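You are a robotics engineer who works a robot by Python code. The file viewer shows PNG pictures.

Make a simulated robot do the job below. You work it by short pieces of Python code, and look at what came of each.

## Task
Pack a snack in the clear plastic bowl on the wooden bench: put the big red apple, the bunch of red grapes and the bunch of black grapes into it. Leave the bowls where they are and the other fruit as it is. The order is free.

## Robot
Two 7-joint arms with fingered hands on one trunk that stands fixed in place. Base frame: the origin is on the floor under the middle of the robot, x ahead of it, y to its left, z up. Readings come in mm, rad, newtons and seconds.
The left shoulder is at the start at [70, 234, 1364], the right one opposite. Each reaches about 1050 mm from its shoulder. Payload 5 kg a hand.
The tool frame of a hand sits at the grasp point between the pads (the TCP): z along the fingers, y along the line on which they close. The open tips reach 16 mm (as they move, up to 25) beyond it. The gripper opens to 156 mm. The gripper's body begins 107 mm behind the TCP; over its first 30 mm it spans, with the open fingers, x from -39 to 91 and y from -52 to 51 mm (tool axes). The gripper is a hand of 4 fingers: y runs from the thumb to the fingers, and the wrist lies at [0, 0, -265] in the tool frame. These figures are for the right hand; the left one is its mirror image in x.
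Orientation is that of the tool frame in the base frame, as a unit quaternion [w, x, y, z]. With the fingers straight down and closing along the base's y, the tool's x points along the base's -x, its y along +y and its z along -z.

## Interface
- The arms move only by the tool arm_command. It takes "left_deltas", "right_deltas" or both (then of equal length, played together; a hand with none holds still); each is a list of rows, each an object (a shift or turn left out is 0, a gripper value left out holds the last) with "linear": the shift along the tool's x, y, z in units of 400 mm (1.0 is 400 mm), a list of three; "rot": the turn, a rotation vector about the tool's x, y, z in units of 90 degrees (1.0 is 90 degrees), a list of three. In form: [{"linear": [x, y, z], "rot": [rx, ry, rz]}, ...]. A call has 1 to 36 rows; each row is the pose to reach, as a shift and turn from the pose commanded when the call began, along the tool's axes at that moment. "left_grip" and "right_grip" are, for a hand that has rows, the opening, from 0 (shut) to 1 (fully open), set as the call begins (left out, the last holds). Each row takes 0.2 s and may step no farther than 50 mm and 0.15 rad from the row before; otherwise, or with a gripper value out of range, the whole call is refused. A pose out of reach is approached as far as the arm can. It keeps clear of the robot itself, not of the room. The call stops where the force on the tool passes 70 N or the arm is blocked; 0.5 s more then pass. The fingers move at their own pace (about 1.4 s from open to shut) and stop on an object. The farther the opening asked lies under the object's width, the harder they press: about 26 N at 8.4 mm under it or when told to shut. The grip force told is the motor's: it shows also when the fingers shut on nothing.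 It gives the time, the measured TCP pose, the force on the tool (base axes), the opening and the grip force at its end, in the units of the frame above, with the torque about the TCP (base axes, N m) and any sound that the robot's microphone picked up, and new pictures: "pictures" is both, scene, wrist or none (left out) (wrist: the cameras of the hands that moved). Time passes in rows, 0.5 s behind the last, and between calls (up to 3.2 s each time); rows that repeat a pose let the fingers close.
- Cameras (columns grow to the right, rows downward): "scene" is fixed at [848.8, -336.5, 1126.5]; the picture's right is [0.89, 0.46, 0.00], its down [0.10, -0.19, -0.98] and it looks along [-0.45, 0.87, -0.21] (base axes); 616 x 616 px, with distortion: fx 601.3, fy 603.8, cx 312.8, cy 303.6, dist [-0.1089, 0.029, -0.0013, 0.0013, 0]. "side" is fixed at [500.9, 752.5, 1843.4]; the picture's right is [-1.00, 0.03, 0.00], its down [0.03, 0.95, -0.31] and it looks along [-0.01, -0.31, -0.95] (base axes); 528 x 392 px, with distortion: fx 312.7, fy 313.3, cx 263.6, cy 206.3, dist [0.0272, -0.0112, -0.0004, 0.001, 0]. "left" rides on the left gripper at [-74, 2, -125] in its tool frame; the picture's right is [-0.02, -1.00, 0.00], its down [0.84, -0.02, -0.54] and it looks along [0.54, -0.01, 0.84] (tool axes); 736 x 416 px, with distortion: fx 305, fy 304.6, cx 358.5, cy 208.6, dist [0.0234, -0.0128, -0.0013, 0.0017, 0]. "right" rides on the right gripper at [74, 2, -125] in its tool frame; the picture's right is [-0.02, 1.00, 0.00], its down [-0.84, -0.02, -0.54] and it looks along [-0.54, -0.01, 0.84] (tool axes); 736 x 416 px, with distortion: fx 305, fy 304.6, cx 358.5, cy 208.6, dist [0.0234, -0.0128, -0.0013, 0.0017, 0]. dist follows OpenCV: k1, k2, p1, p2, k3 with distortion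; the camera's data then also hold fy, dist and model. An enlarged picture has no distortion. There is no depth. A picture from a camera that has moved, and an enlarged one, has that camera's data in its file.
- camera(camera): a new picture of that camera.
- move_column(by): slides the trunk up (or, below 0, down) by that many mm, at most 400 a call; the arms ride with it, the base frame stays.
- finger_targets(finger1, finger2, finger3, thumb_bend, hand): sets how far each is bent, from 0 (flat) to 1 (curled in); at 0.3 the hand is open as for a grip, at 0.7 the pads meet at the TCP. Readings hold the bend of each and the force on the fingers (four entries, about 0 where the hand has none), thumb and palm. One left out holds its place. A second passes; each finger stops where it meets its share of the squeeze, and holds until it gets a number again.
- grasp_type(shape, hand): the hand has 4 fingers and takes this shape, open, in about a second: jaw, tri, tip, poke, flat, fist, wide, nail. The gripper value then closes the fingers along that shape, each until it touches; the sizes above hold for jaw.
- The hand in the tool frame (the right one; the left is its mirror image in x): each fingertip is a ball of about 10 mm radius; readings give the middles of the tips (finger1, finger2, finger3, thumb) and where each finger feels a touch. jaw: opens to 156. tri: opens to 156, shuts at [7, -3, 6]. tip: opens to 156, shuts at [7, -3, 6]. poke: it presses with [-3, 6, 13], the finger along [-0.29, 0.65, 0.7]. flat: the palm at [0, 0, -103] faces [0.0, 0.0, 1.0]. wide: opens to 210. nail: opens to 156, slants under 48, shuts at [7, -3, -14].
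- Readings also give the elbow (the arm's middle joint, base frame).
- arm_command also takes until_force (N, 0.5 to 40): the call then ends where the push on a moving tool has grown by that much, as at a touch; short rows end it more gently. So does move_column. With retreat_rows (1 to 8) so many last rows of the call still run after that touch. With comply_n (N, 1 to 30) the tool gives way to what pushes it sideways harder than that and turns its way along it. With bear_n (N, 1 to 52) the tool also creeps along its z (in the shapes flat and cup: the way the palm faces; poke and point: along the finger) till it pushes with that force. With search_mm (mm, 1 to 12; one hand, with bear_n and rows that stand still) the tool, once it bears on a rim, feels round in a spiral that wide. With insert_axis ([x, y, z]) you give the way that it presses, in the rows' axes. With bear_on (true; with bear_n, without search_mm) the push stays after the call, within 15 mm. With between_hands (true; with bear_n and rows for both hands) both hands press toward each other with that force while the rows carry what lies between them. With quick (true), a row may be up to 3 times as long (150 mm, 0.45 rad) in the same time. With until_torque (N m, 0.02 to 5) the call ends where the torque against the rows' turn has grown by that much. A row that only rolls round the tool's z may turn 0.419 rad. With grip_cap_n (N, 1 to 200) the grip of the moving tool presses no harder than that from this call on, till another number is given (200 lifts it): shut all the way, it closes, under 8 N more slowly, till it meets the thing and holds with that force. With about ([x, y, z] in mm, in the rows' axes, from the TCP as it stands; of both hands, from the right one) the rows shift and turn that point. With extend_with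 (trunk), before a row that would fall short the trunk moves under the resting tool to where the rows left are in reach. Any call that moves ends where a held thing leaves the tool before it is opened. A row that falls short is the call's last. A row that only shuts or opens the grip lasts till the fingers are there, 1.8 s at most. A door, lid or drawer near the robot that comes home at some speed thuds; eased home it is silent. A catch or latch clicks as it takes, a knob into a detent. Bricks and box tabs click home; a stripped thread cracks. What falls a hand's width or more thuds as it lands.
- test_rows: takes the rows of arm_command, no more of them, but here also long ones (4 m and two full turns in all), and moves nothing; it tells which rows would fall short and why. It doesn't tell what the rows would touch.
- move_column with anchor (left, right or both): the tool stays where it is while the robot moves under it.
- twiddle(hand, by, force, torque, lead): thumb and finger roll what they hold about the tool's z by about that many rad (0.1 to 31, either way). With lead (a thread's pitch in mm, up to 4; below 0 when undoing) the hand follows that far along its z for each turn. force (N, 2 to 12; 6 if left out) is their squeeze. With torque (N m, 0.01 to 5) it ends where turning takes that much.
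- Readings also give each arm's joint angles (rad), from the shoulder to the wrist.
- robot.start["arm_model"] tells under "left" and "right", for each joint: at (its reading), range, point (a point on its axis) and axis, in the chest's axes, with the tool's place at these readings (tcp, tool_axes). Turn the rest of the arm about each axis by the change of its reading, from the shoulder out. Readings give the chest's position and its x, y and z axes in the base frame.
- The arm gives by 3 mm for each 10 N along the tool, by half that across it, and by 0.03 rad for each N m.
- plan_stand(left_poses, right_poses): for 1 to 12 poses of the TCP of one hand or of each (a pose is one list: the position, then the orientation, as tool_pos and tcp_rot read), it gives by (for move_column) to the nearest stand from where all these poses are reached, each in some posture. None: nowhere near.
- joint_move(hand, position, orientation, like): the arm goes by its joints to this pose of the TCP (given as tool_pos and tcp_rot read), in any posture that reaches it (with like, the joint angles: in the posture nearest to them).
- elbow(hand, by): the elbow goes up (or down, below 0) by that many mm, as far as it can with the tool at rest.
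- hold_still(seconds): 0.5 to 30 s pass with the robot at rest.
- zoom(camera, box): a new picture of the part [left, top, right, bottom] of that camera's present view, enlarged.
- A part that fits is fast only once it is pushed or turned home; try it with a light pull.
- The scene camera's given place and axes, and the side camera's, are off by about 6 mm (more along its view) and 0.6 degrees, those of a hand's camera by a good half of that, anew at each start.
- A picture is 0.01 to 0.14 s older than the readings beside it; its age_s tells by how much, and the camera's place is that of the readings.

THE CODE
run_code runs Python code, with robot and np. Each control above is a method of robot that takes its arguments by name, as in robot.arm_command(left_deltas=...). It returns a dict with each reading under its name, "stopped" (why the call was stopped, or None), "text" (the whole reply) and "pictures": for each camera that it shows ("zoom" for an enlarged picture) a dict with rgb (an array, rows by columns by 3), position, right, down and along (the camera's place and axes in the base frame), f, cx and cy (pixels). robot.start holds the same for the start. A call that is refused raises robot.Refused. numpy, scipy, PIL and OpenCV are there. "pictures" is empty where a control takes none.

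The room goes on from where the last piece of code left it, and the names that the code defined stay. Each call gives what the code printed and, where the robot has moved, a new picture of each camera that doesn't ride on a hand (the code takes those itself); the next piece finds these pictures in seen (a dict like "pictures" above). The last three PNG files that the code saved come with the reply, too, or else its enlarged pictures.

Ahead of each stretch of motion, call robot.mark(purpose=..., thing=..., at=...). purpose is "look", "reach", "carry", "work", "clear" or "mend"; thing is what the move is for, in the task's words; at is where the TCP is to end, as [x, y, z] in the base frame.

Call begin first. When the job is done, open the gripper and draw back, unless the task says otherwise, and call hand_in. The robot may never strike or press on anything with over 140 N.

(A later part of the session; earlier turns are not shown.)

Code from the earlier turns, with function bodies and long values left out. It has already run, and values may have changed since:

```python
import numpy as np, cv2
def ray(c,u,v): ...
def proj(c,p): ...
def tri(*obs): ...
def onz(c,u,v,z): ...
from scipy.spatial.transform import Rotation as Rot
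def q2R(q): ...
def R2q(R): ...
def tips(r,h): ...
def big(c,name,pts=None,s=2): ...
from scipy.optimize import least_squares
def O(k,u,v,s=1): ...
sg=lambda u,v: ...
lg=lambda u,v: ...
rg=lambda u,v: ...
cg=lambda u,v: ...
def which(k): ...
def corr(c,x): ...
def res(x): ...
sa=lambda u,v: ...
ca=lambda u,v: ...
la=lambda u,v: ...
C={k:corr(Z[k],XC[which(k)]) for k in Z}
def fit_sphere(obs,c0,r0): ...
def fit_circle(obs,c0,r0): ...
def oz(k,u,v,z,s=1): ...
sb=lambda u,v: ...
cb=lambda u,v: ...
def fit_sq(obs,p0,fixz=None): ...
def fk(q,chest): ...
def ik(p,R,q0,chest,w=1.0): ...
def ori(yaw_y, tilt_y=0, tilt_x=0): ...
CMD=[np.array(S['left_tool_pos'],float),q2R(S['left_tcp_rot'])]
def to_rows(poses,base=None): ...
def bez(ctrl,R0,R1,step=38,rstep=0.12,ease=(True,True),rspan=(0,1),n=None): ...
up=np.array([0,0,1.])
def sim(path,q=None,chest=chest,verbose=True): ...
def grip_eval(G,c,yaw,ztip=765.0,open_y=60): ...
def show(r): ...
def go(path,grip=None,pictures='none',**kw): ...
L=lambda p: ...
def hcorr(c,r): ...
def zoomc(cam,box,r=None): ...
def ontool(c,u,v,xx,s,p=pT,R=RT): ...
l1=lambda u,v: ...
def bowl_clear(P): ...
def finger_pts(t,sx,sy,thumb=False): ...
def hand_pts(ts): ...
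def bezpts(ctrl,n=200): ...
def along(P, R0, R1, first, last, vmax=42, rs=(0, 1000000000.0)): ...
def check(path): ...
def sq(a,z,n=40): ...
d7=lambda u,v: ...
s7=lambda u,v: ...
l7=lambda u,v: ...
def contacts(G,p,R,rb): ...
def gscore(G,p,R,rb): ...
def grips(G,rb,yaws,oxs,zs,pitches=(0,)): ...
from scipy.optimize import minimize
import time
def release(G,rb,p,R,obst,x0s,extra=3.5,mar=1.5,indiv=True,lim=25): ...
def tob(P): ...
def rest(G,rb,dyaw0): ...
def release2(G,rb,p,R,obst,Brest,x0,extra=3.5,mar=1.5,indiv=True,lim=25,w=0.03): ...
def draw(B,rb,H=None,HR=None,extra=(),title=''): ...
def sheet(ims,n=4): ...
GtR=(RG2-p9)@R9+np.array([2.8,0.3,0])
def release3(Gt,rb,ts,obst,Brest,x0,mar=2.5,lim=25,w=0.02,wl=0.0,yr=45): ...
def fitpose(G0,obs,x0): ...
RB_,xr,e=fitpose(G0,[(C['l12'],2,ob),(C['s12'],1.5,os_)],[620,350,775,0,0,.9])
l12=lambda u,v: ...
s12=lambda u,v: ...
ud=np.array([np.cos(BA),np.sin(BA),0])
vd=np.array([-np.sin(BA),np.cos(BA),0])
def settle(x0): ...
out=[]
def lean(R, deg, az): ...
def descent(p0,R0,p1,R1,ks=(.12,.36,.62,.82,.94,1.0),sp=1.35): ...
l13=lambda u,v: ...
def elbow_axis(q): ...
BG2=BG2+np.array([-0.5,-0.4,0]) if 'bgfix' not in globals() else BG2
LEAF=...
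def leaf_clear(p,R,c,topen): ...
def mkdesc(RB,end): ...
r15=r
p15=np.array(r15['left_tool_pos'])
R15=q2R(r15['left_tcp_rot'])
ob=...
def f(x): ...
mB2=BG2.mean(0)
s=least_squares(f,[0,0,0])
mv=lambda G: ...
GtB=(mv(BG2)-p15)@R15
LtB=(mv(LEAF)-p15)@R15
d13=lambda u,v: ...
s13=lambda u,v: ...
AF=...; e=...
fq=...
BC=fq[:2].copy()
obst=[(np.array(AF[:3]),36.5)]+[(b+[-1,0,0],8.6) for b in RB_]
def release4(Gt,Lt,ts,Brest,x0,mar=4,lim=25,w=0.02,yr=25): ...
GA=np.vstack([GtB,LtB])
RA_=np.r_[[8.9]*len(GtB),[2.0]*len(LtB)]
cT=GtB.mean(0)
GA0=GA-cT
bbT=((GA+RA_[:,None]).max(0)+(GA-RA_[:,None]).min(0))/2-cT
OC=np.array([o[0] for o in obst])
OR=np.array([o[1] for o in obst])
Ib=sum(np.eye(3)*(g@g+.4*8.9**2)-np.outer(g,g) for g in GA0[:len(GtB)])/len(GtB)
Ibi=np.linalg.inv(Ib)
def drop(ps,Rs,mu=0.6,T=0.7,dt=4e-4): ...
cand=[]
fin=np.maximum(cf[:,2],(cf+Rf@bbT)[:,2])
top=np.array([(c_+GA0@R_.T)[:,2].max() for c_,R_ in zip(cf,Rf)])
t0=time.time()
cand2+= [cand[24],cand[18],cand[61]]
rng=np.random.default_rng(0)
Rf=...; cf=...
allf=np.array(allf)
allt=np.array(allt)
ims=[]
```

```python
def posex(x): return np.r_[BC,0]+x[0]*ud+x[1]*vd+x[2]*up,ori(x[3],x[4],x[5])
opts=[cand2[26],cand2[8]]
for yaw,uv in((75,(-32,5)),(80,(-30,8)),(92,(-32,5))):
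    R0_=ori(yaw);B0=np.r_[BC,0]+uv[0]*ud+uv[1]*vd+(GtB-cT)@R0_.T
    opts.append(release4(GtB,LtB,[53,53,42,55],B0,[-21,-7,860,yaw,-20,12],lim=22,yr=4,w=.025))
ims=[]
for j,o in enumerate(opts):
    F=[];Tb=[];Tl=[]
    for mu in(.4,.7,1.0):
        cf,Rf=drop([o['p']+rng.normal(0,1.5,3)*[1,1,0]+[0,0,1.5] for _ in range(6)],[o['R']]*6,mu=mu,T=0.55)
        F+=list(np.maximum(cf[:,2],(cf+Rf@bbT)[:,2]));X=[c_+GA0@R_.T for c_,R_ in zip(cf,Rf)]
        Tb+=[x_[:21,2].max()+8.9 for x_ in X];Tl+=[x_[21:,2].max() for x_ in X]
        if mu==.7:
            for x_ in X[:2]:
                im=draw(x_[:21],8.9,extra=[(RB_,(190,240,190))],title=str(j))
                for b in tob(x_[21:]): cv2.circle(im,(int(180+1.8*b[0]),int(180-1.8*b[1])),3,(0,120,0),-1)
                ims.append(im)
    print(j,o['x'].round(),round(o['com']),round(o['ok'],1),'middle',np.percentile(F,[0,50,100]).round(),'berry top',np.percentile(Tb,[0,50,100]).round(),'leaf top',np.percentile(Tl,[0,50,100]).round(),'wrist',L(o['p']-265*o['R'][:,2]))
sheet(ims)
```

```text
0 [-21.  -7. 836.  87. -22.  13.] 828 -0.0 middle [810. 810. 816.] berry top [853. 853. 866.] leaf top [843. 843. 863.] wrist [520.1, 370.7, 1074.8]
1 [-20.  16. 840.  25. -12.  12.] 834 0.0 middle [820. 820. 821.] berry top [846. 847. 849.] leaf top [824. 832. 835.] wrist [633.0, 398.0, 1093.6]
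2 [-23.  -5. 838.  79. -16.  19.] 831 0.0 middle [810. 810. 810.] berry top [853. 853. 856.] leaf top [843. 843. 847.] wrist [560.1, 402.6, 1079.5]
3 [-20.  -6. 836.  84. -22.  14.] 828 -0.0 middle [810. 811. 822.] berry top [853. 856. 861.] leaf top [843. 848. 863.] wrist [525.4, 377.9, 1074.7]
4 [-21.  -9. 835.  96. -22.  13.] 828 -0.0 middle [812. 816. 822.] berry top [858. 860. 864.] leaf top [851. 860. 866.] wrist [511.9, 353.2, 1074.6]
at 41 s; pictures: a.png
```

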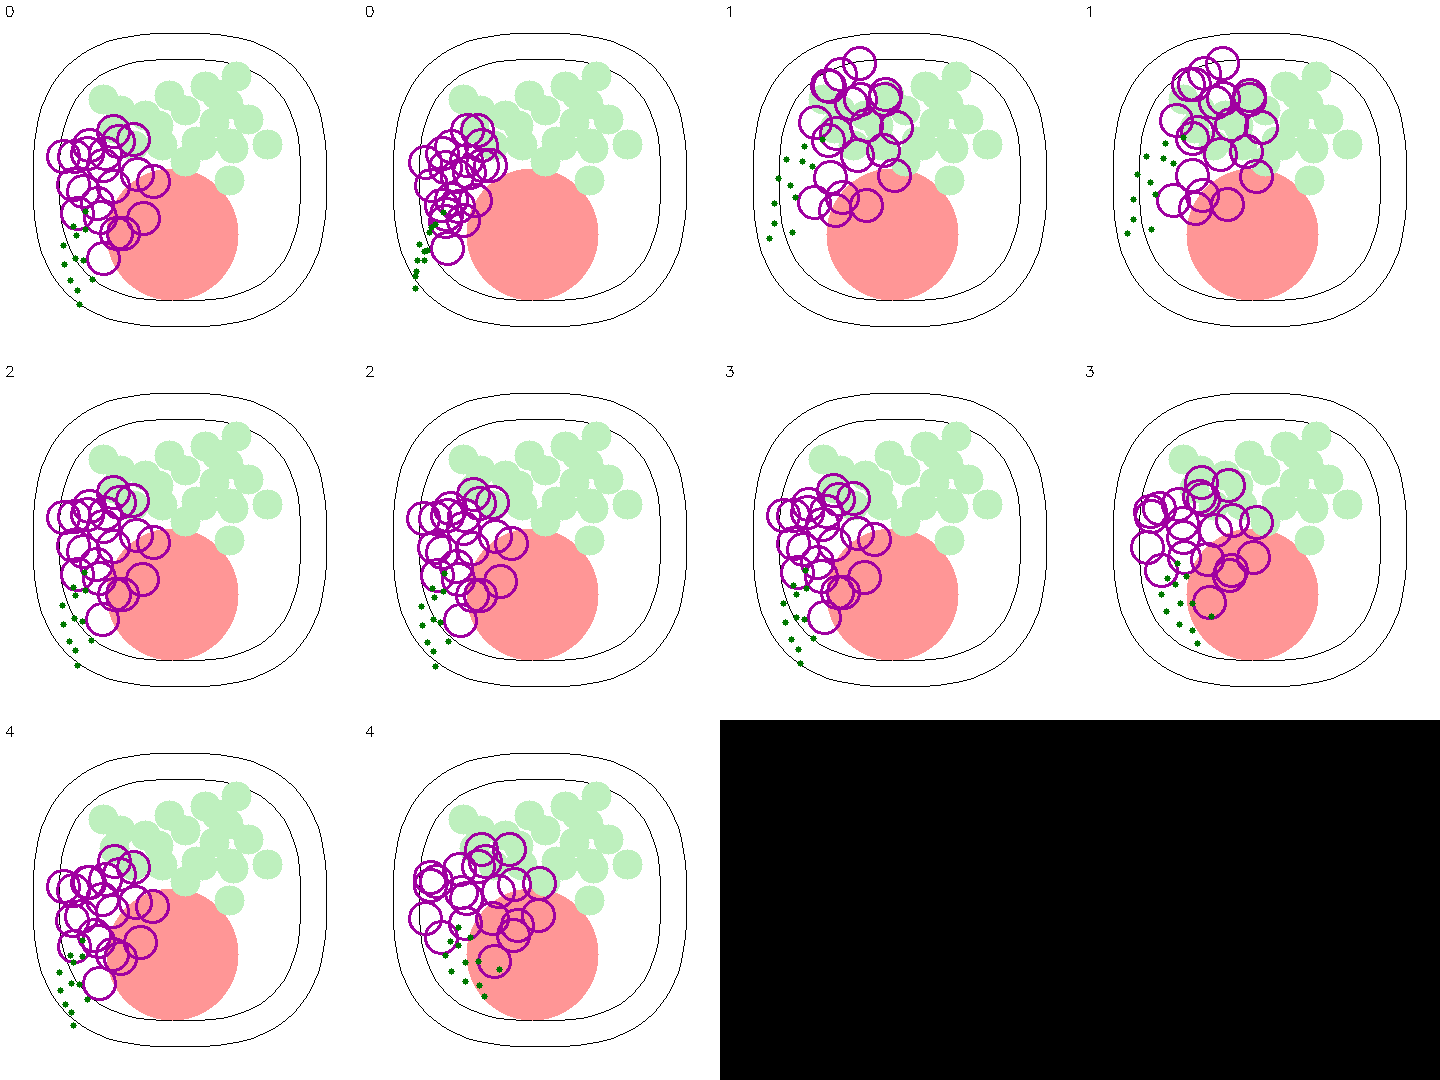

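```python
o=opts[2];pRel,RRel=o['p'],o['R'];print(L(pRel))
for ts in([53,53,42,55],[54]*4):
    HP,HR=hand_pts(ts);H=pRel+HP@RRel.T;cl=bowl_clear(H)-HR;print(ts,cl.min().round(1),cl.argmin(),((np.linalg.norm(H[:,None]-OC,axis=2)-OR).min(1)-HR).min().round(1))
over=pRel+up*30
c0=CMD[0].copy();a1=c0+up*16+[3,0,0]
P=np.vstack([bezpts([c0,a1]),bezpts([a1,a1+[12,0,35],a1+[95,-40,110],over+[-35,90,85],over+[0,0,55],over])[1:]])
path=along(P,CMD[1],RRel,[4,10,17,26],[24,11],vmax=36,rs=(90,8))
check(path)
HP,HR=hand_pts([46,47,34,50])
for p,R in path:
    X=np.vstack([p+HP@R.T,p+GA@R.T]);rr=np.r_[HR,RA_];near=np.linalg.norm(X[:,:2]-BC,axis=1)<115
    print(L(p),round(float((X[:,2]-rr).min())),round(float((bowl_clear(X[near])-rr[near]).min())) if near.any() else '',end=' | ')
q,E=sim(path+[(pRel,RRel)],q=r15['left_joint angles'])
print(robot.test_rows(left_deltas=to_rows(path+[(pRel,RRel)]))['text'])
```

```text
[611.0, 306.0, 838.1]
[53, 53, 42, 55] 4.0 37 2.0
[54, 54, 54, 54] -0.4 36 1.6
rows 18 max step 33.3 max turn 0.084
[421.6, 668.9, 775.5] 756  | [423.5, 668.9, 785.4] 766  | [430.5, 666.8, 800.5] 781  | [444.8, 656.8, 819.6] 800  | [463.0, 637.6, 839.9] 820  | [480.0, 614.5, 856.8] 836  | [495.8, 589.0, 871.2] 850  | [510.5, 561.8, 883.6] 861  | [524.5, 533.4, 894.0] 869  | [537.7, 504.0, 902.6] 876  | [550.2, 473.9, 909.4] 881  | [562.3, 443.2, 914.2] 884 70 | [573.8, 412.1, 916.6] 885 62 | [585.0, 380.7, 916.1] 884 51 | [595.8, 349.6, 911.0] 877 43 | [605.6, 321.0, 897.7] 862 34 | [610.4, 307.6, 878.9] 843 20 | [611.0, 306.0, 868.1] 832 14 | n 19 err 0.0 q [ 0.102  0.666 -0.24   1.742  0.978 -1.36   1.602] 
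 post d [ 84.  82.  82.  85.  92. 100. 109. 118. 127. 137. 146. 157. 167. 179.
 191. 204. 210. 212. 215.]
every row is in reach
left fingertips at the last pose, as now bent (base frame): [[646.0, 343.0, 824.0], [605.0, 352.0, 812.0], [583.0, 278.0, 837.0], [620.0, 255.0, 854.0]]
at 41 s; pictures: scene, side
```

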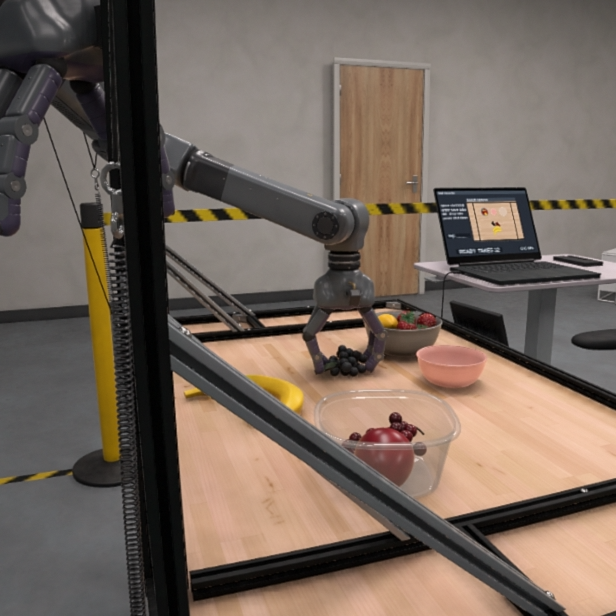

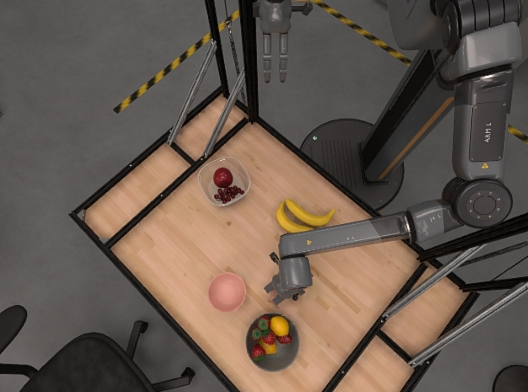

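```python
robot.mark(purpose='carry',thing='bunch of black grapes',at=L(pRel))
r=go(path,pictures='wrist');r16=r
p16=np.array(r['left_tool_pos']);R16=q2R(r['left_tcp_rot'])
C['l16']=hcorr(r['pictures']['left'],r);C['s16']=zoomc('scene',[280,310,490,520])
big(C['l16'],'a.png',list(p16+GtB@R16.T)+[AF[:3]]+list(sq(88,833,16)),2);big(C['s16'],'b.png',list(p16+GtB@R16.T),1.5)
```

```text
stopped stopped in row 5 (left hand): the held thing left the tool; the commanded pose is now the measured one t 42.2
  tool_pos [431.2, 667.4, 796.3]
  contact_force [-0.6, -0.5, 0.6]
  wrist_torque [0.01, -0.02, 0.03]
  width 39.8
  grip_force 0.1
  bend [0.6, 0.6, 0.64, 0.58]
  finger forces [0.1, 0.0, 0.3, 0.0, 0.0, 0.0]
  fingertips [[-22.6, 27.8, 5.5], [22.2, 30.6, 6.2], [21.9, -19.8, 5.7], [-21.9, -34.1, 5.7]]
  joint angles [-0.374, 1.059, 0.108, 1.552, 1.08, -1.286, 0.538]
  elbow [37.3, 543.0, 1195.4]
  chest [0.0, 0.6, 1365.3] right [451.0, 31.2, 1098.4] [-0.5, 0.1, 0.6]
  pose err [-179.8  361.4  -71.8] [ 24.68   3.26 -40.43]
at 43 s; pictures: scene, side, a.png, b.png
```

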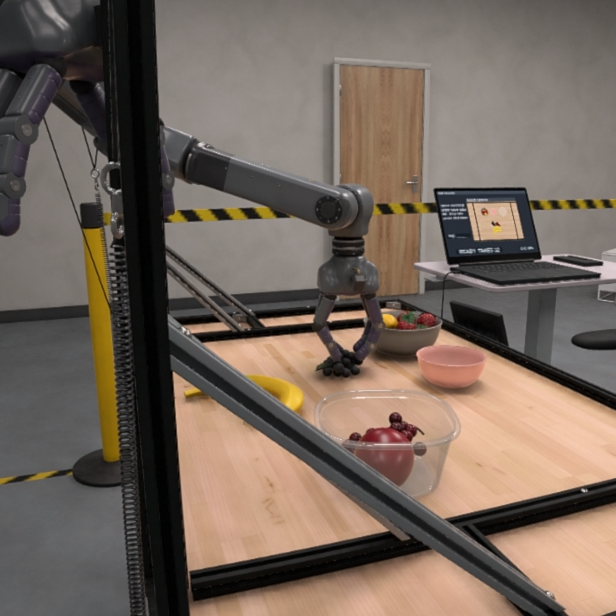

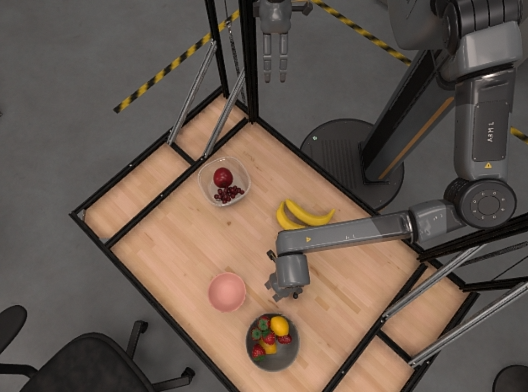

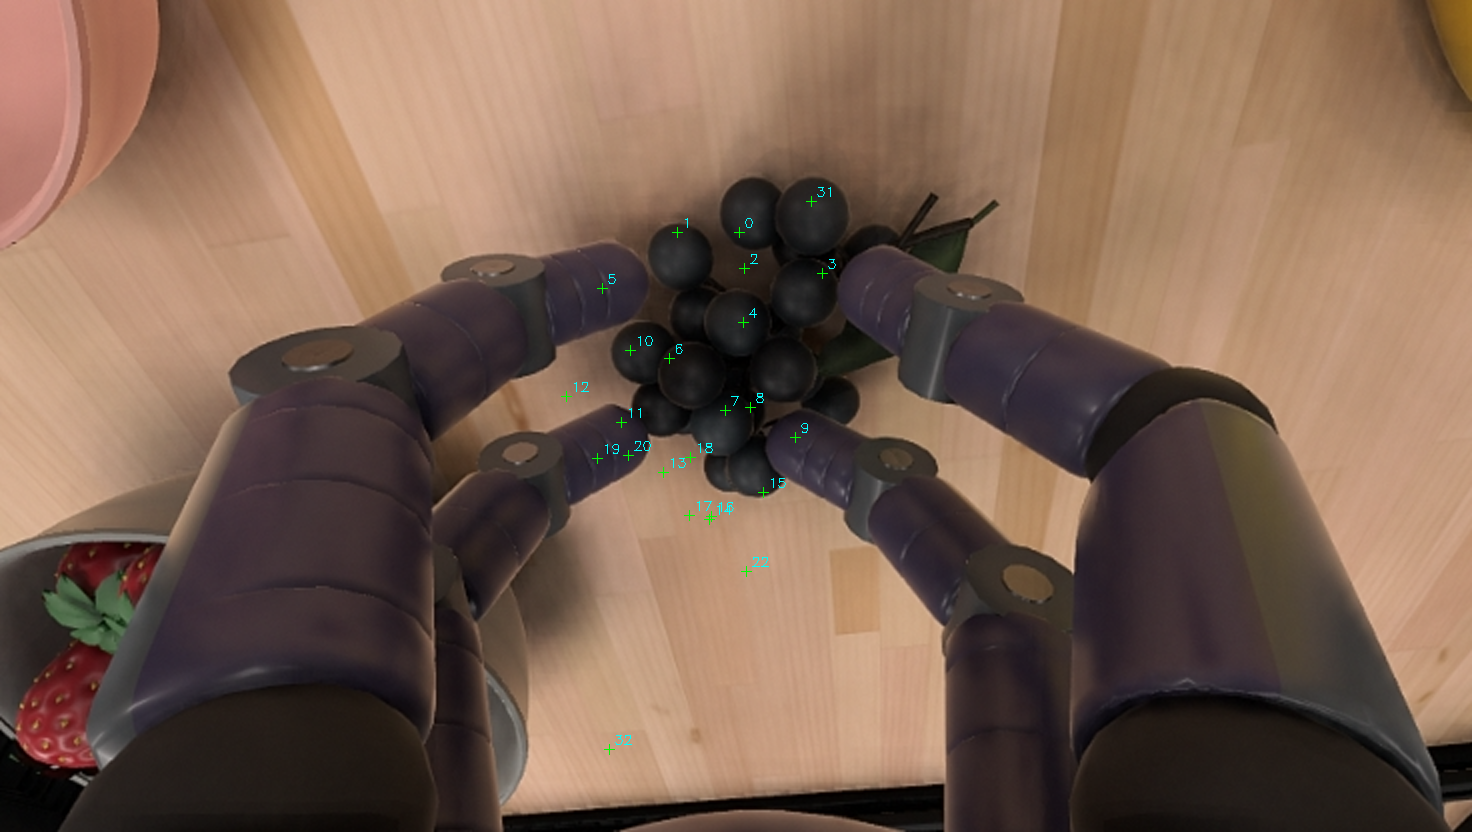

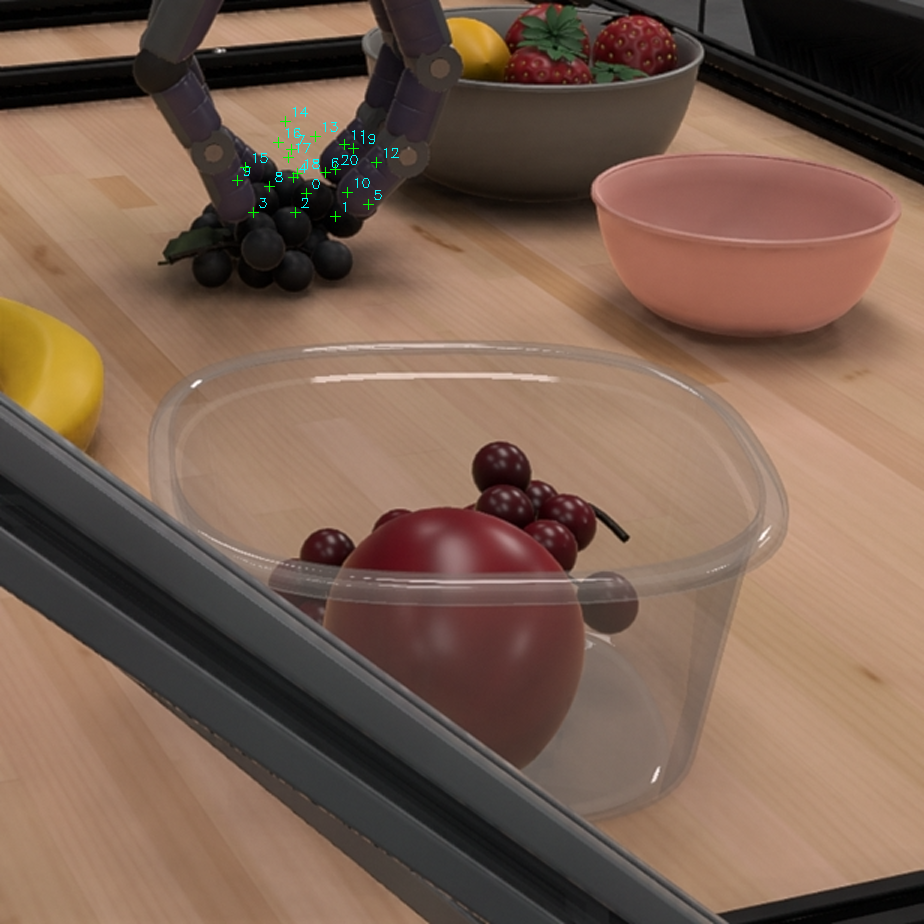

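```python
print(r16['text'])
rc=robot.camera(camera='left');print(rc['text'][:1500])
C['l17']=zoomc('left',[230,50,540,280],r16);C['s17']=zoomc('scene',[300,310,400,410])
big(C['l17'],'a.png',list(BG2),2);big(C['s17'],'b.png',list(BG2),1.5)
```

```text
time_s: 42.2
left_tool_pos: [431.2, 667.4, 796.3]
left_tcp_rot: [-0.001, 0.462, 0.887, 0.0]
left_contact_force: [-0.6, -0.5, 0.6]
left_wrist_torque: [0.01, -0.02, 0.03]
left_width: 39.8
left_grip_force: 0.1
left_shape: jaw
left_bend: [0.6, 0.6, 0.64, 0.58]
left_finger forces: [0.1, 0.0, 0.3, 0.0, 0.0, 0.0]
left_fingertips: [[-22.6, 27.8, 5.5], [22.2, 30.6, 6.2], [21.9, -19.8, 5.7], [-21.9, -34.1, 5.7]]
left_joint angles: [-0.374, 1.059, 0.108, 1.552, 1.08, -1.286, 0.538]
left_elbow: [37.3, 543.0, 1195.4]
right_tool_pos: [451.0, 31.2, 1098.4]
right_tcp_rot: [0.0, 0.0, 1.0, -0.001]
right_contact_force: [-0.5, 0.1, 0.6]
right_wrist_torque: [-0.02, -0.02, 0.04]
right_width: 155.9
right_grip_force: 0.1
right_shape: jaw
right_bend: [0.3, 0.3, 0.3, 0.3]
right_finger forces: [0.0, 0.1, 0.0, 0.1, 0.0, 0.0]
right_fingertips: [[22.1, 86.8, 6.3], [-22.4, 87.3, 6.3], [-22.3, -87.7, 6.1], [21.9, -86.9, 5.8]]
right_joint angles: [0.983, 0.442, -1.115, 2.213, 1.222, -2.007, 0.0]
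right_elbow: [351.6, -357.3, 1193.8]
left joints allow a turn about the tool's z of: [3.665, -3.665]
trunk travel left (down, up): [-751.0, 189.0]
chest position: [0.0, 0.6, 1365.3]
chest axes: [[1.0, 0.0, 0.0002], [0.0, 1.0, -0.0007], [-0.0002, 0.0007, 1.0]]
stopped in row 5 (left hand): the held thing left the tool; the commanded pose is now the measured one
taken
at 43 s; pictures: a.png, b.png
```

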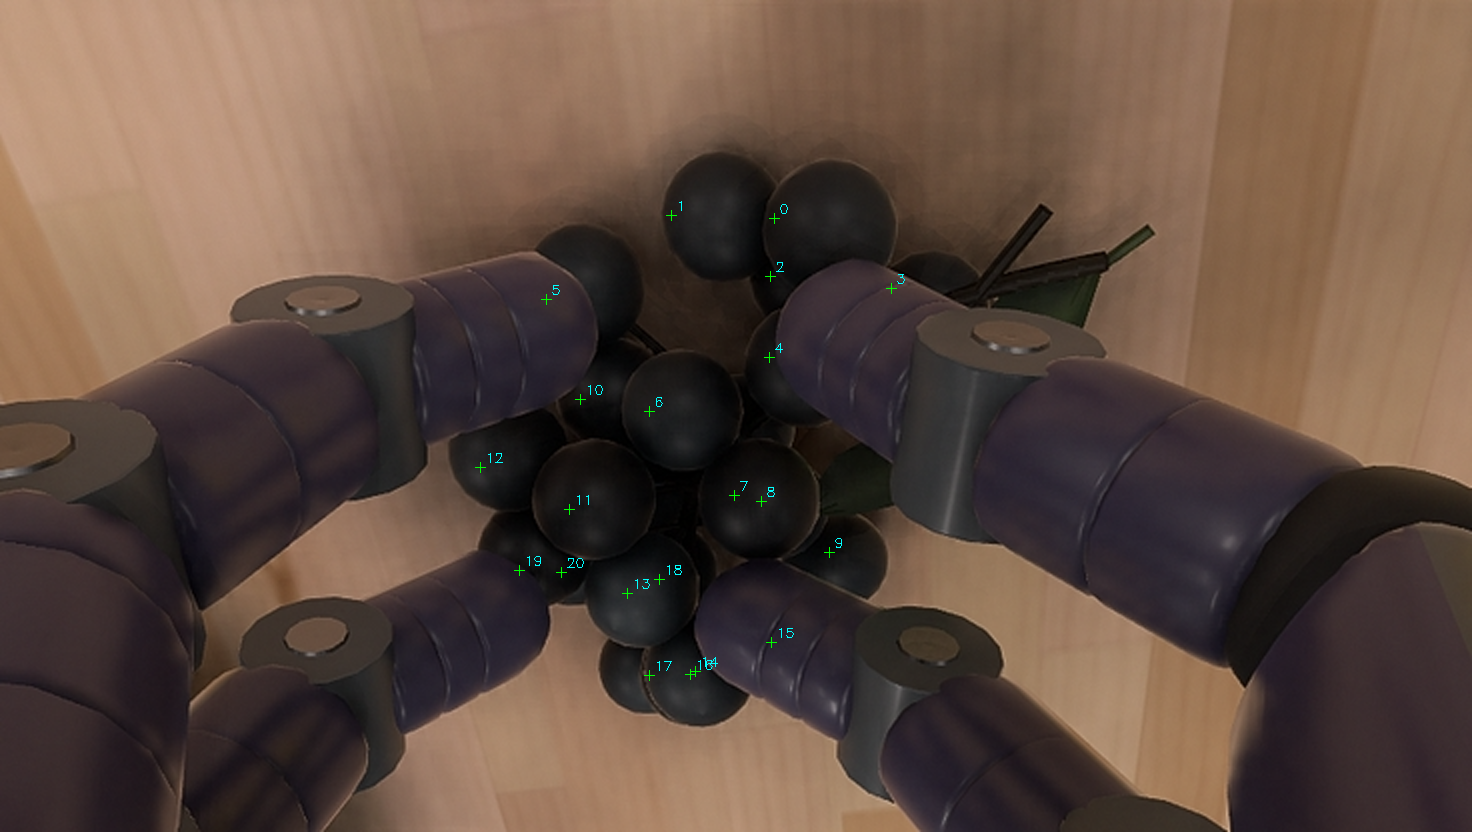

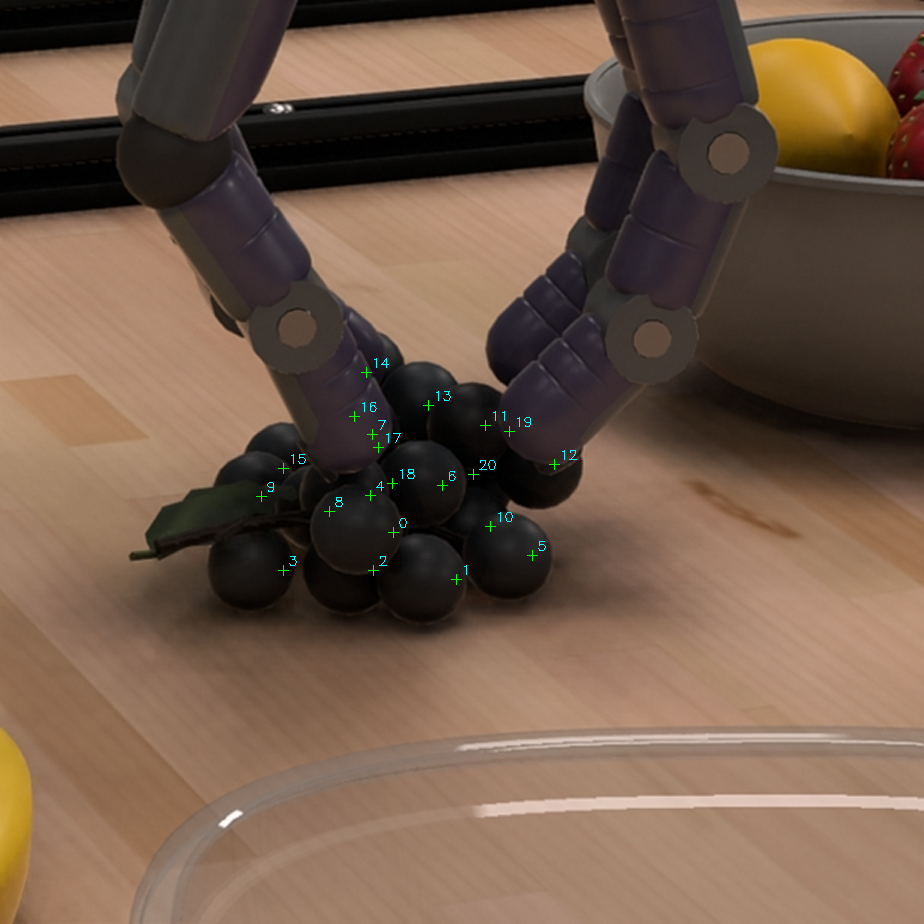

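```python
def fit_plane(G,obs):
    m=G.mean(0)
    def mvx(x,Q): return m+np.r_[x[:2],0]+(Q-m)@Rot.from_euler('z',x[2]).as_matrix().T
    def f(x):
        B=mvx(x,G);o_=[]
        for c,s,dd in obs:
            for i,(u,v) in dd.items():
                o,d=ray(c,(u+.5)/s-.5,(v+.5)/s-.5);o_+=list(np.cross(B[i]-o,d))
        return o_
    s=least_squares(f,[0,0,0],loss='soft_l1');print(s.x,np.abs(s.fun).max());return lambda Q:mvx(s.x,Q)
mv2=fit_plane(BG2,[(C['l17'],2,{0:(830,226),1:(722,216),5:(584,283),6:(682,410),7:(760,499),11:(594,499),13:(642,590),12:(508,455),9:(836,558),14:(697,670),17:(645,669)})])
BG3=mv2(BG2);LF3=mv2(LEAF)
# denser leaf outline and stem for contact
def dens(P,step=4):
    o=[]
    for a,b in zip(P[:-1],P[1:]):
        n=max(1,int(np.linalg.norm(b-a)/step));o+=[a+(b-a)*k/n for k in range(n)]
    return np.array(o+[P[-1]])
def leafpts(Lf): return np.vstack([dens(Lf[[11,0,1,2,3,4,5]],5),Lf[[10]]])
def gripsim(Gs_,rads,nb,gdir,mu,F=6.,T=1.1,dt=5e-4,zt=None,m=.08):
    # Gs_: (N,K,3) sphere centres in each tool frame; zt: (N,4) bench plane (normal toward bench, offset)
    N=len(Gs_);c=Gs_[:,:nb].mean(1);G0=Gs_-c[:,None];c_0=c.copy();Rm=np.tile(np.eye(3),(N,1,1))
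    I=np.array([m*sum(np.eye(3)*(g@g+32)-np.outer(g,g) for g in G[:nb])/nb for G in G0]);Ii=np.linalg.inv(I)
    sx=np.array([-22,22,22,-22.]);sy=np.array([1,1,-1,-1.]);ay=np.array([.5,.5,.5,.25]);A=np.stack([0*ay,sy*ay,-np.sqrt(1-ay**2)],1)
    def geom(X,t):
        tip=np.stack([np.tile(sx,(N,1)),sy*t,6+0*t],2);d=X[:,:,None]-tip[:,None];s=np.clip((d*A).sum(3),0,26);d=d-s[...,None]*A;ds=np.linalg.norm(d,axis=3);return d,ds,10+rads[:,None]-ds
    t=np.full((N,4),80.)
    for _ in range(160): t-=.5*(geom(Gs_,t)[2].max(1)<0)*(t>10)
    t0_=t.copy();v=np.zeros((N,3));w=np.zeros((N,3));S_=np.zeros((N,len(rads),4,3));k=2.5
    for it in range(int(T/dt)):
        tt=it*dt;r=np.einsum('nij,nkj->nki',Rm,G0);X=c[:,None]+r;d,ds,pen=geom(X,t);on=pen>0;S_[~on]=0
        n_,k_,f_=np.nonzero(on);nn=d[n_,k_,f_]/ds[n_,k_,f_,None];rc=r[n_,k_]-nn*rads[k_,None]
        vf=np.zeros((len(n_),3));vf[:,1]=(tv[n_,f_]*sy[f_]) if it else 0
        vc=v[n_]+np.cross(w[n_],rc)-vf;vn=(vc*nn).sum(1);fn=np.maximum(0,k*pen[n_,k_,f_]-.006*vn)
        s=S_[n_,k_,f_]+vc*dt;s-=(s*nn).sum(1)[:,None]*nn;ft=-8*s-.006*(vc-vn[:,None]*nn);q_=np.minimum(1,mu*fn/(np.linalg.norm(ft,axis=1)+1e-9));ft*=q_[:,None];S_[n_,k_,f_]=s*q_[:,None]
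        f=fn[:,None]*nn+ft;Fo=np.zeros((N,3));M=np.zeros((N,3));Fy=np.zeros((N,4))
        np.add.at(Fo,n_,f);np.add.at(M,n_,np.cross(rc,f));np.add.at(Fy,(n_,f_),-f[:,1]*sy[f_])
        if tt<.45:
            pz=(X*zt[:,None,:3]).sum(2)+rads-zt[:,3:];ftb=-np.maximum(0,5*pz)[...,None]*zt[:,None,:3];Fo+=ftb.sum(1);M+=np.cross(r,ftb).sum(1)
        g=zt[:,:3] if tt<.75 else zt[:,:3]*1.3+gdir
        Fo+=g*m*9.81-.002*v;M-=1.0*w
        tv=np.clip((Fy-F*min(1,tt/.25)-.3*sy*(t*sy-t0_*sy).mean(1)[:,None])*12,-50,50);t=np.maximum(10,t+tv*dt)
        v+=dt*Fo/m*1e3;w+=dt*1e3*np.einsum('nij,njk,nlk,nl->ni',Rm,Ii,Rm,M);c=c+dt*v;Rm=Rot.from_rotvec(w*dt).as_matrix()@Rm
    return np.linalg.norm(c-c_0,axis=1),np.degrees(Rot.from_matrix(Rm).magnitude()),t,on.sum((1,2)),c-c_0
def pack(G,Lf,p,R):
    return (np.vstack([G,Lf])-p)@R,np.r_[R.T@(-up),p[2]-(G[:,2].min()-8.9)]
LD=leafpts(LEAF);radB=np.r_[[8.9]*21,[1.2]*len(LD)]
a,z=pack(mv(BG2),leafpts(mv(LEAF)),p15,R15)
aR=np.vstack([GtR]);zR=np.r_[0,0,1,GtR[:,2].max()+8.6]
t0=time.time()
for mu in(.2,.3,.45,.6,.9):
    o1=gripsim(a[None],radB,21,np.array([.4,.3,0]),mu,zt=z[None]);o2=gripsim(aR[None],np.full(len(aR),8.6),len(aR),np.array([.4,.3,0]),mu,zt=zR[None])
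    print(mu,'black',o1[0].round(1),o1[1].round(),o1[2].round(),'red',o2[0].round(1),o2[1].round(),o2[2].round())
print(time.time()-t0)
```

```text
[-2.62  -2.203 -0.096] 0.8715168485653813
0.2 black [0.9] [1.] [[45. 46. 36. 49.]] red [284.7] [35.] [[10. 10. 10. 10.]]
0.3 black [0.4] [1.] [[46. 46. 36. 49.]] red [282.1] [46.] [[10. 10. 10. 10.]]
0.45 black [0.4] [1.] [[46. 47. 36. 50.]] red [0.6] [2.] [[33. 24. 34. 31.]]
0.6 black [0.4] [1.] [[46. 47. 36. 50.]] red [0.4] [1.] [[33. 24. 34. 31.]]
0.9 black [0.2] [0.] [[46. 47. 36. 50.]] red [0.3] [0.] [[34. 24. 34. 31.]]
14.272770166397095
at 43 s; pictures: none, as the robot has not moved
```

```python
LEAF0=LEAF.copy();LEAF=LF3
t0=time.time();cs=[]
for yaw in range(-60,120,6):
  for pt in(0,):
    R=ori(yaw,pt)
    for ox in range(-20,23,3):
      for z in(763.5,767,770.5):
        p=np.r_[BG3.mean(0)[:2],z]+ox*ori(yaw)[:,0]-6*R[:,2]
        c=contacts(BG3,p,R,8.9)
        if c is None: continue
        p=p+R[:,1]*(max(c[0,0],c[1,0])-max(c[2,0],c[3,0]))/2;c=contacts(BG3,p,R,8.9)
        c2=c.copy();c2[:,0]-=4
        if leaf_clear(p,R,c2,c[:,0].max()+8)<3 or c[:,0].min()<12: continue
        cs.append((yaw,pt,ox,z,p,R,c))
print(len(cs),time.time()-t0)
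def runset(cs,mu,noise,gd,seed):
    rg_=np.random.default_rng(seed);A_=[];Z_=[]
    for c in cs:
        e=rg_.normal(0,noise,3);e[2]=np.clip(e[2],-1.2,1.5);a,z=pack(BG3,np.zeros((0,3)),c[4]+e,c[5]);A_.append(a);Z_.append(z)
    return gripsim(np.array(A_),np.full(21,8.9),21,np.array(gd),mu,zt=np.array(Z_),T=1.0,dt=7e-4)
o=runset(cs,.2,0,[.4,.3,0],0);print(time.time()-t0)
keep=[c for c,d,a in zip(cs,o[0],o[1]) if d<5 and a<10];print(len(keep))
sc=np.zeros(len(keep));worst=np.zeros(len(keep))
for i,(mu,gd) in enumerate(((.15,[-.5,.3,0]),(.15,[.5,-.3,0]),(.2,[-.5,-.4,0]),(.2,[.5,.4,0]),(.1,[0,0,0]),(.3,[.6,0,0]))):
    o=runset(keep,mu,1.2,gd,i+1);bad=(o[0]>7)|(o[1]>14);sc+=bad;worst+=np.minimum(o[0],7)/6
    if time.time()-t0>170: break
for i in np.lexsort((worst,sc))[:24]:
    c=keep[i];print(c[:4],'fails',sc[i],'move',worst[i].round(1),L(c[4]),c[6][:,0].round(),c[6][:,3],c[6][:,1].round(1),c[6][:,2].round(1))
print(time.time()-t0)
```

```text
368 1.0433454513549805
12.896793365478516
1
(108, 0, -8, 763.5) fails 4.0 move 5.0 [425.9, 677.1, 769.5] [34. 59. 59. 42.] [20. 17.  0.  5.] [ 0.8 -0.4 -0.6  0.2] [ 0.1  0.1 -0.5  0.2]
18.07581090927124
at 43 s; pictures: none, as the robot has not moved
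```

```python
def runset(cs,mu,noise,gd,seed,F=6.):
    rg_=np.random.default_rng(seed);A_=[];Z_=[]
    for c in cs:
        e=rg_.normal(0,noise,3);e[2]=np.clip(e[2],-1.2,1.5);a,z=pack(BG3,np.zeros((0,3)),c[4]+e,c[5]);A_.append(a);Z_.append(z)
    return gripsim(np.array(A_),np.full(21,8.9),21,np.array(gd),mu,zt=np.array(Z_),T=1.0,dt=5e-4,F=F)
t0=time.time()
o=runset(cs,.4,0,[.4,.3,0],0)
keep=[c for c,d,a in zip(cs,o[0],o[1]) if d<5 and a<10];print(len(keep),time.time()-t0)
sc=np.zeros((len(keep),7));worst=np.zeros(len(keep))
for i,(mu,gd) in enumerate(((.3,[-.5,.3,0]),(.3,[.5,-.3,0]),(.4,[-.5,-.4,0]),(.4,[.5,.4,0]),(.25,[0,0,0]),(.35,[.6,0,0]),(.6,[0,.5,0]))):
    o=runset(keep,mu,1.2,gd,i+1);bad=(o[0]>7)|(o[1]>14);sc[:,i]=bad;worst+=np.minimum(o[0],7)/7
for i in np.lexsort((worst,sc.sum(1)))[:24]:
    c=keep[i];print(c[:4],'fails',sc[i].astype(int),'move',worst[i].round(1),L(c[4]),c[6][:,0].round(),c[6][:,3],c[6][:,1].round(1),c[6][:,2].round(1))
print(time.time()-t0)
```

```text
13 15.722233057022095
(108, 0, -8, 763.5) fails [0 0 0 0 0 0 0] move 1.0 [425.9, 677.1, 769.5] [34. 59. 59. 42.] [20. 17.  0.  5.] [ 0.8 -0.4 -0.6  0.2] [ 0.1  0.1 -0.5  0.2]
(108, 0, -8, 767) fails [0 0 0 0 0 0 0] move 1.6 [426.3, 675.8, 773.0] [34. 60. 60. 40.] [20. 17.  0.  5.] [ 0.5 -0.4 -0.6  0.2] [-0.3  0.3 -0.3  0.4]
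(108, 0, -11, 763.5) fails [0 0 0 0 1 0 0] move 1.7 [428.9, 677.5, 769.5] [29. 61. 61. 41.] [19. 17.  0.  5.] [ 0.7 -0.3 -0.4  0.4] [-0.4  0.1 -0.5  0.2]
(-60, 0, 10, 763.5) fails [0 0 0 0 1 0 0] move 4.8 [428.9, 675.7, 769.5] [57. 39. 38. 57.] [ 0.  5. 20. 17.] [-0.  -0.6 -0.7  0. ] [-0.5  0.2  0.1  0.1]
(-42, 0, -2, 763.5) fails [1 0 0 1 0 0 0] move 2.9 [415.7, 673.3, 769.5] [57. 51. 57. 45.] [ 0.  5. 17. 15.] [ 0.2 -0.5 -0.2  0.9] [-0.2  0.2  0.1  0.2]
(-36, 0, 1, 763.5) fails [0 1 0 0 1 0 0] move 4.0 [418.5, 674.6, 769.5] [56. 45. 56. 44.] [ 1.  5. 17.  9.] [ 0.3 -0.8 -0.1  0.1] [0.2 0.2 0.1 0.1]
(114, 0, -8, 767) fails [1 0 1 0 1 0 0] move 4.8 [427.0, 674.3, 773.0] [38. 59. 59. 39.] [20. 17.  0.  5.] [ 0.7 -0.7 -0.3  0.4] [ 0.3  0.3 -0.3  0.4]
(114, 0, -2, 763.5) fails [1 1 0 0 1 1 0] move 2.9 [421.1, 672.8, 769.5] [42. 54. 54. 43.] [20. 15.  0.  1.] [ 0.4  0.1 -0.7  0. ] [ 0.1  0.2 -0.5  0.2]
(108, 0, -11, 767) fails [1 1 1 0 1 0 0] move 4.2 [429.3, 676.4, 773.0] [32. 61. 61. 38.] [19. 17.  0.  5.] [ 0.6 -0.3 -0.4  0.4] [-0.3  0.3 -0.3  0.4]
(-54, 0, -8, 763.5) fails [1 1 0 0 1 1 0] move 4.6 [409.6, 672.1, 769.5] [57. 54. 57. 45.] [ 0.  1. 17. 15.] [ 0.7 -0.  -0.3  0.8] [-0.5  0.2  0.1  0.2]
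(-30, 0, -2, 763.5) fails [1 1 0 1 1 1 0] move 5.5 [417.5, 671.6, 769.5] [54. 44. 54. 44.] [ 1.  5. 17.  9.] [ 0.3 -0.8  0.3  0.5] [0.2 0.2 0.1 0.1]
(-60, 0, -2, 763.5) fails [1 1 0 1 1 1 0] move 5.6 [417.2, 671.9, 769.5] [55. 46. 53. 55.] [ 0.  5. 17. 15.] [ 0.6 -0.  -0.9  0.3] [-0.5  0.2  0.1  0.2]
(114, 0, -11, 770.5) fails [1 1 0 1 1 1 0] move 5.7 [430.0, 675.1, 776.5] [35. 60. 60. 35.] [19. 17.  0.  5.] [ 0.5 -0.5 -0.2  0.5] [-0.2  0.5 -0.1  0.6]
27.882805109024048
at 43 s; pictures: none, as the robot has not moved
```

```python
cs2=sorted(cs,key=lambda c:np.mean(c[6][:,1]**2+c[6][:,2]**2))[:10]
for mu in(.4,.8):
    o=runset(cs2,mu,0,[.4,.3,0],0)
    for i,c in enumerate(cs2): print(mu,c[:4],c[6][:,3],c[6][:,1].round(1),c[6][:,2].round(1),o[4][i].round(1),o[1][i].round(),o[2][i].round(),o[3][i])
o=runset([c for c in cs if c[:4] in((108,0,-8,763.5),(108,0,-8,767),(-60,0,10,763.5),(-42,0,-2,763.5))],.6,0,[.4,.3,0],0);print(o)
```

```text
0.4 (-30, 0, 4, 763.5) [ 1. 12. 17.  9.] [-0.  -0.1 -0.1  0.1] [ 0.2 -0.4  0.1  0.1] [ 28.3  23.  214.7] 48.0 [27. 10. 27. 18.] 0
0.4 (-30, 0, 1, 763.5) [ 1. 12. 17.  9.] [0.1 0.1 0.1 0.3] [ 0.2 -0.4  0.1  0.1] [ 31.7  26.6 201.4] 60.0 [26. 10. 26. 17.] 0
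0.4 (-30, 0, 7, 763.5) [ 1. 12. 17. 15.] [-0.2 -0.3 -0.2 -0. ] [ 0.2 -0.4  0.1  0.1] [29.3  9.3 26.1] 149.0 [35. 11. 39. 18.] 4
0.4 (-30, 0, 4, 767) [ 1. 12. 17.  9.] [-0.  -0.1 -0.1  0.1] [ 0.4 -0.2  0.3  0.3] [ 34.4  14.3 233.7] 26.0 [25. 10. 25. 16.] 0
0.4 (-24, 0, 4, 763.5) [ 1. 12. 17.  9.] [-0.2 -0.2  0.1  0.3] [ 0.2 -0.4  0.1  0.1] [-2.   0.2  5.8] 45.0 [46. 11. 44. 21.] 8
0.4 (-24, 0, 1, 763.5) [ 1. 12. 17.  9.] [-0.1 -0.1  0.   0.5] [ 0.2 -0.4  0.1  0.1] [ 25.   24.1 212. ] 36.0 [23. 10. 24. 16.] 0
0.4 (-30, 0, 1, 767) [ 1. 12. 17.  9.] [0.1 0.1 0.1 0.3] [ 0.4 -0.2  0.3  0.3] [ 32.   22.1 226.3] 38.0 [24. 10. 25. 15.] 0
0.4 (-42, 0, -5, 763.5) [ 0.  5. 17.  9.] [ 0.1 -0.3 -0.   0.3] [-0.5  0.2  0.1  0.1] [-0.8  0.9 12.6] 89.0 [44. 50. 44. 36.] 2
0.4 (-24, 0, 1, 767) [ 1. 12. 17.  9.] [-0.1 -0.1 -0.   0.5] [ 0.4 -0.2  0.   0.3] [ 53.7  23.7 151.6] 78.0 [20. 22. 34. 15.] 0
0.4 (-30, 0, 7, 767) [ 1. 12. 17.  9.] [-0.2 -0.3 -0.2 -0. ] [ 0.4 -0.2  0.3  0.3] [ 22.7  24.8 230.3] 34.0 [24. 10. 24. 16.] 0
0.8 (-30, 0, 4, 763.5) [ 1. 12. 17.  9.] [-0.  -0.1 -0.1  0.1] [ 0.2 -0.4  0.1  0.1] [ 0.   0.1 -0. ] 0.0 [53. 34. 52. 44.] 4
0.8 (-30, 0, 1, 763.5) [ 1. 12. 17.  9.] [0.1 0.1 0.1 0.3] [ 0.2 -0.4  0.1  0.1] [-0.1  0.1 -0. ] 0.0 [53. 35. 52. 43.] 4
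0.8 (-30, 0, 7, 763.5) [ 1. 12. 17. 15.] [-0.2 -0.3 -0.2 -0. ] [ 0.2 -0.4  0.1  0.1] [ 0.3 -0.2 -0. ] 0.0 [52. 33. 52. 45.] 5
0.8 (-30, 0, 4, 767) [ 1. 12. 17.  9.] [-0.  -0.1 -0.1  0.1] [ 0.4 -0.2  0.3  0.3] [ 0.   0.1 -0.2] 1.0 [52. 36. 52. 43.] 4
0.8 (-24, 0, 4, 763.5) [ 1. 12. 17.  9.] [-0.2 -0.2  0.1  0.3] [ 0.2 -0.4  0.1  0.1] [ 0.   0.1 -0. ] 0.0 [50. 36. 50. 45.] 4
0.8 (-24, 0, 1, 763.5) [ 1. 12. 17.  9.] [-0.1 -0.1  0.   0.5] [ 0.2 -0.4  0.1  0.1] [-0.1  0.1  0. ] 0.0 [50. 36. 50. 44.] 4
0.8 (-30, 0, 1, 767) [ 1. 12. 17.  9.] [0.1 0.1 0.1 0.3] [ 0.4 -0.2  0.3  0.3] [-0.1  0.1 -0.2] 0.0 [52. 36. 52. 43.] 4
0.8 (-42, 0, -5, 763.5) [ 0.  5. 17.  9.] [ 0.1 -0.3 -0.   0.3] [-0.5  0.2  0.1  0.1] [ 0.1  0.2 -0. ] 0.0 [55. 51. 54. 37.] 4
0.8 (-24, 0, 1, 767) [ 1. 12. 17.  9.] [-0.1 -0.1 -0.   0.5] [ 0.4 -0.2  0.   0.3] [0.  0.1 0. ] 1.0 [49. 37. 49. 43.] 5
0.8 (-30, 0, 7, 767) [ 1. 12. 17.  9.] [-0.2 -0.3 -0.2 -0. ] [ 0.4 -0.2  0.3  0.3] [ 0.2  0.1 -0.1] 1.0 [52. 35. 51. 43.] 5
(array([4.563, 0.807, 0.843, 1.355]), array([7.218, 0.532, 3.226, 2.22 ]), array([[56.604, 22.703, 25.739, 51.58 ],
       [53.683, 47.517, 55.147, 39.588],
       [29.654, 56.036, 54.035, 39.69 ],
       [30.976, 56.087, 54.682, 37.915]]), array([8, 6, 6, 5]), array([[-2.147,  4.015, -0.306],
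       [-0.029, -0.805,  0.052],
       [-0.22 , -0.323, -0.748],
       [-0.249, -1.002, -0.877]]))
at 43 s; pictures: none, as the robot has not moved
```

```python
t0=time.time();cs=[]
for yaw in range(-48,132,4):
  for pt in(-8,0,8):
    R=ori(yaw,pt)
    for ox in range(-20,23,2):
      for z0 in(763.8,766.5):
        z=z0+22*abs(np.sin(np.radians(pt)))
        p=np.r_[BG3.mean(0)[:2],z]+ox*ori(yaw)[:,0]-6*R[:,2]
        c=contacts(BG3,p,R,8.9)
        if c is None: continue
        p=p+R[:,1]*(max(c[0,0],c[1,0])-max(c[2,0],c[3,0]))/2;c=contacts(BG3,p,R,8.9)
        c2=c.copy();c2[:,0]-=4
        if leaf_clear(p,R,c2,c[:,0].max()+8)<2 or c[:,0].min()<14: continue
        cs.append((yaw,pt,ox,round(z,1),p,R,c))
print(len(cs),time.time()-t0)
def runset(cs,mu,noise,gd,seed,F=6.,T=1.0):
    rg_=np.random.default_rng(seed);A_=[];Z_=[]
    for c in cs:
        e=rg_.normal(0,noise,3);e[2]=np.clip(e[2],-1.2,1.5);a,z=pack(BG3,np.zeros((0,3)),c[4]+e,c[5]);A_.append(a);Z_.append(z)
    return gripsim(np.array(A_),np.full(21,8.9),21,np.array(gd),mu,zt=np.array(Z_),T=T,dt=6e-4,F=F)
o=runset(cs,.3,0,[.4,.3,0],0,T=.8)
keep=[c for c,d,a in zip(cs,o[0],o[1]) if d<6 and a<12];print(len(keep),time.time()-t0)
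```

```text
1655 5.1414008140563965
48 55.09335446357727
at 43 s; pictures: none, as the robot has not moved
```

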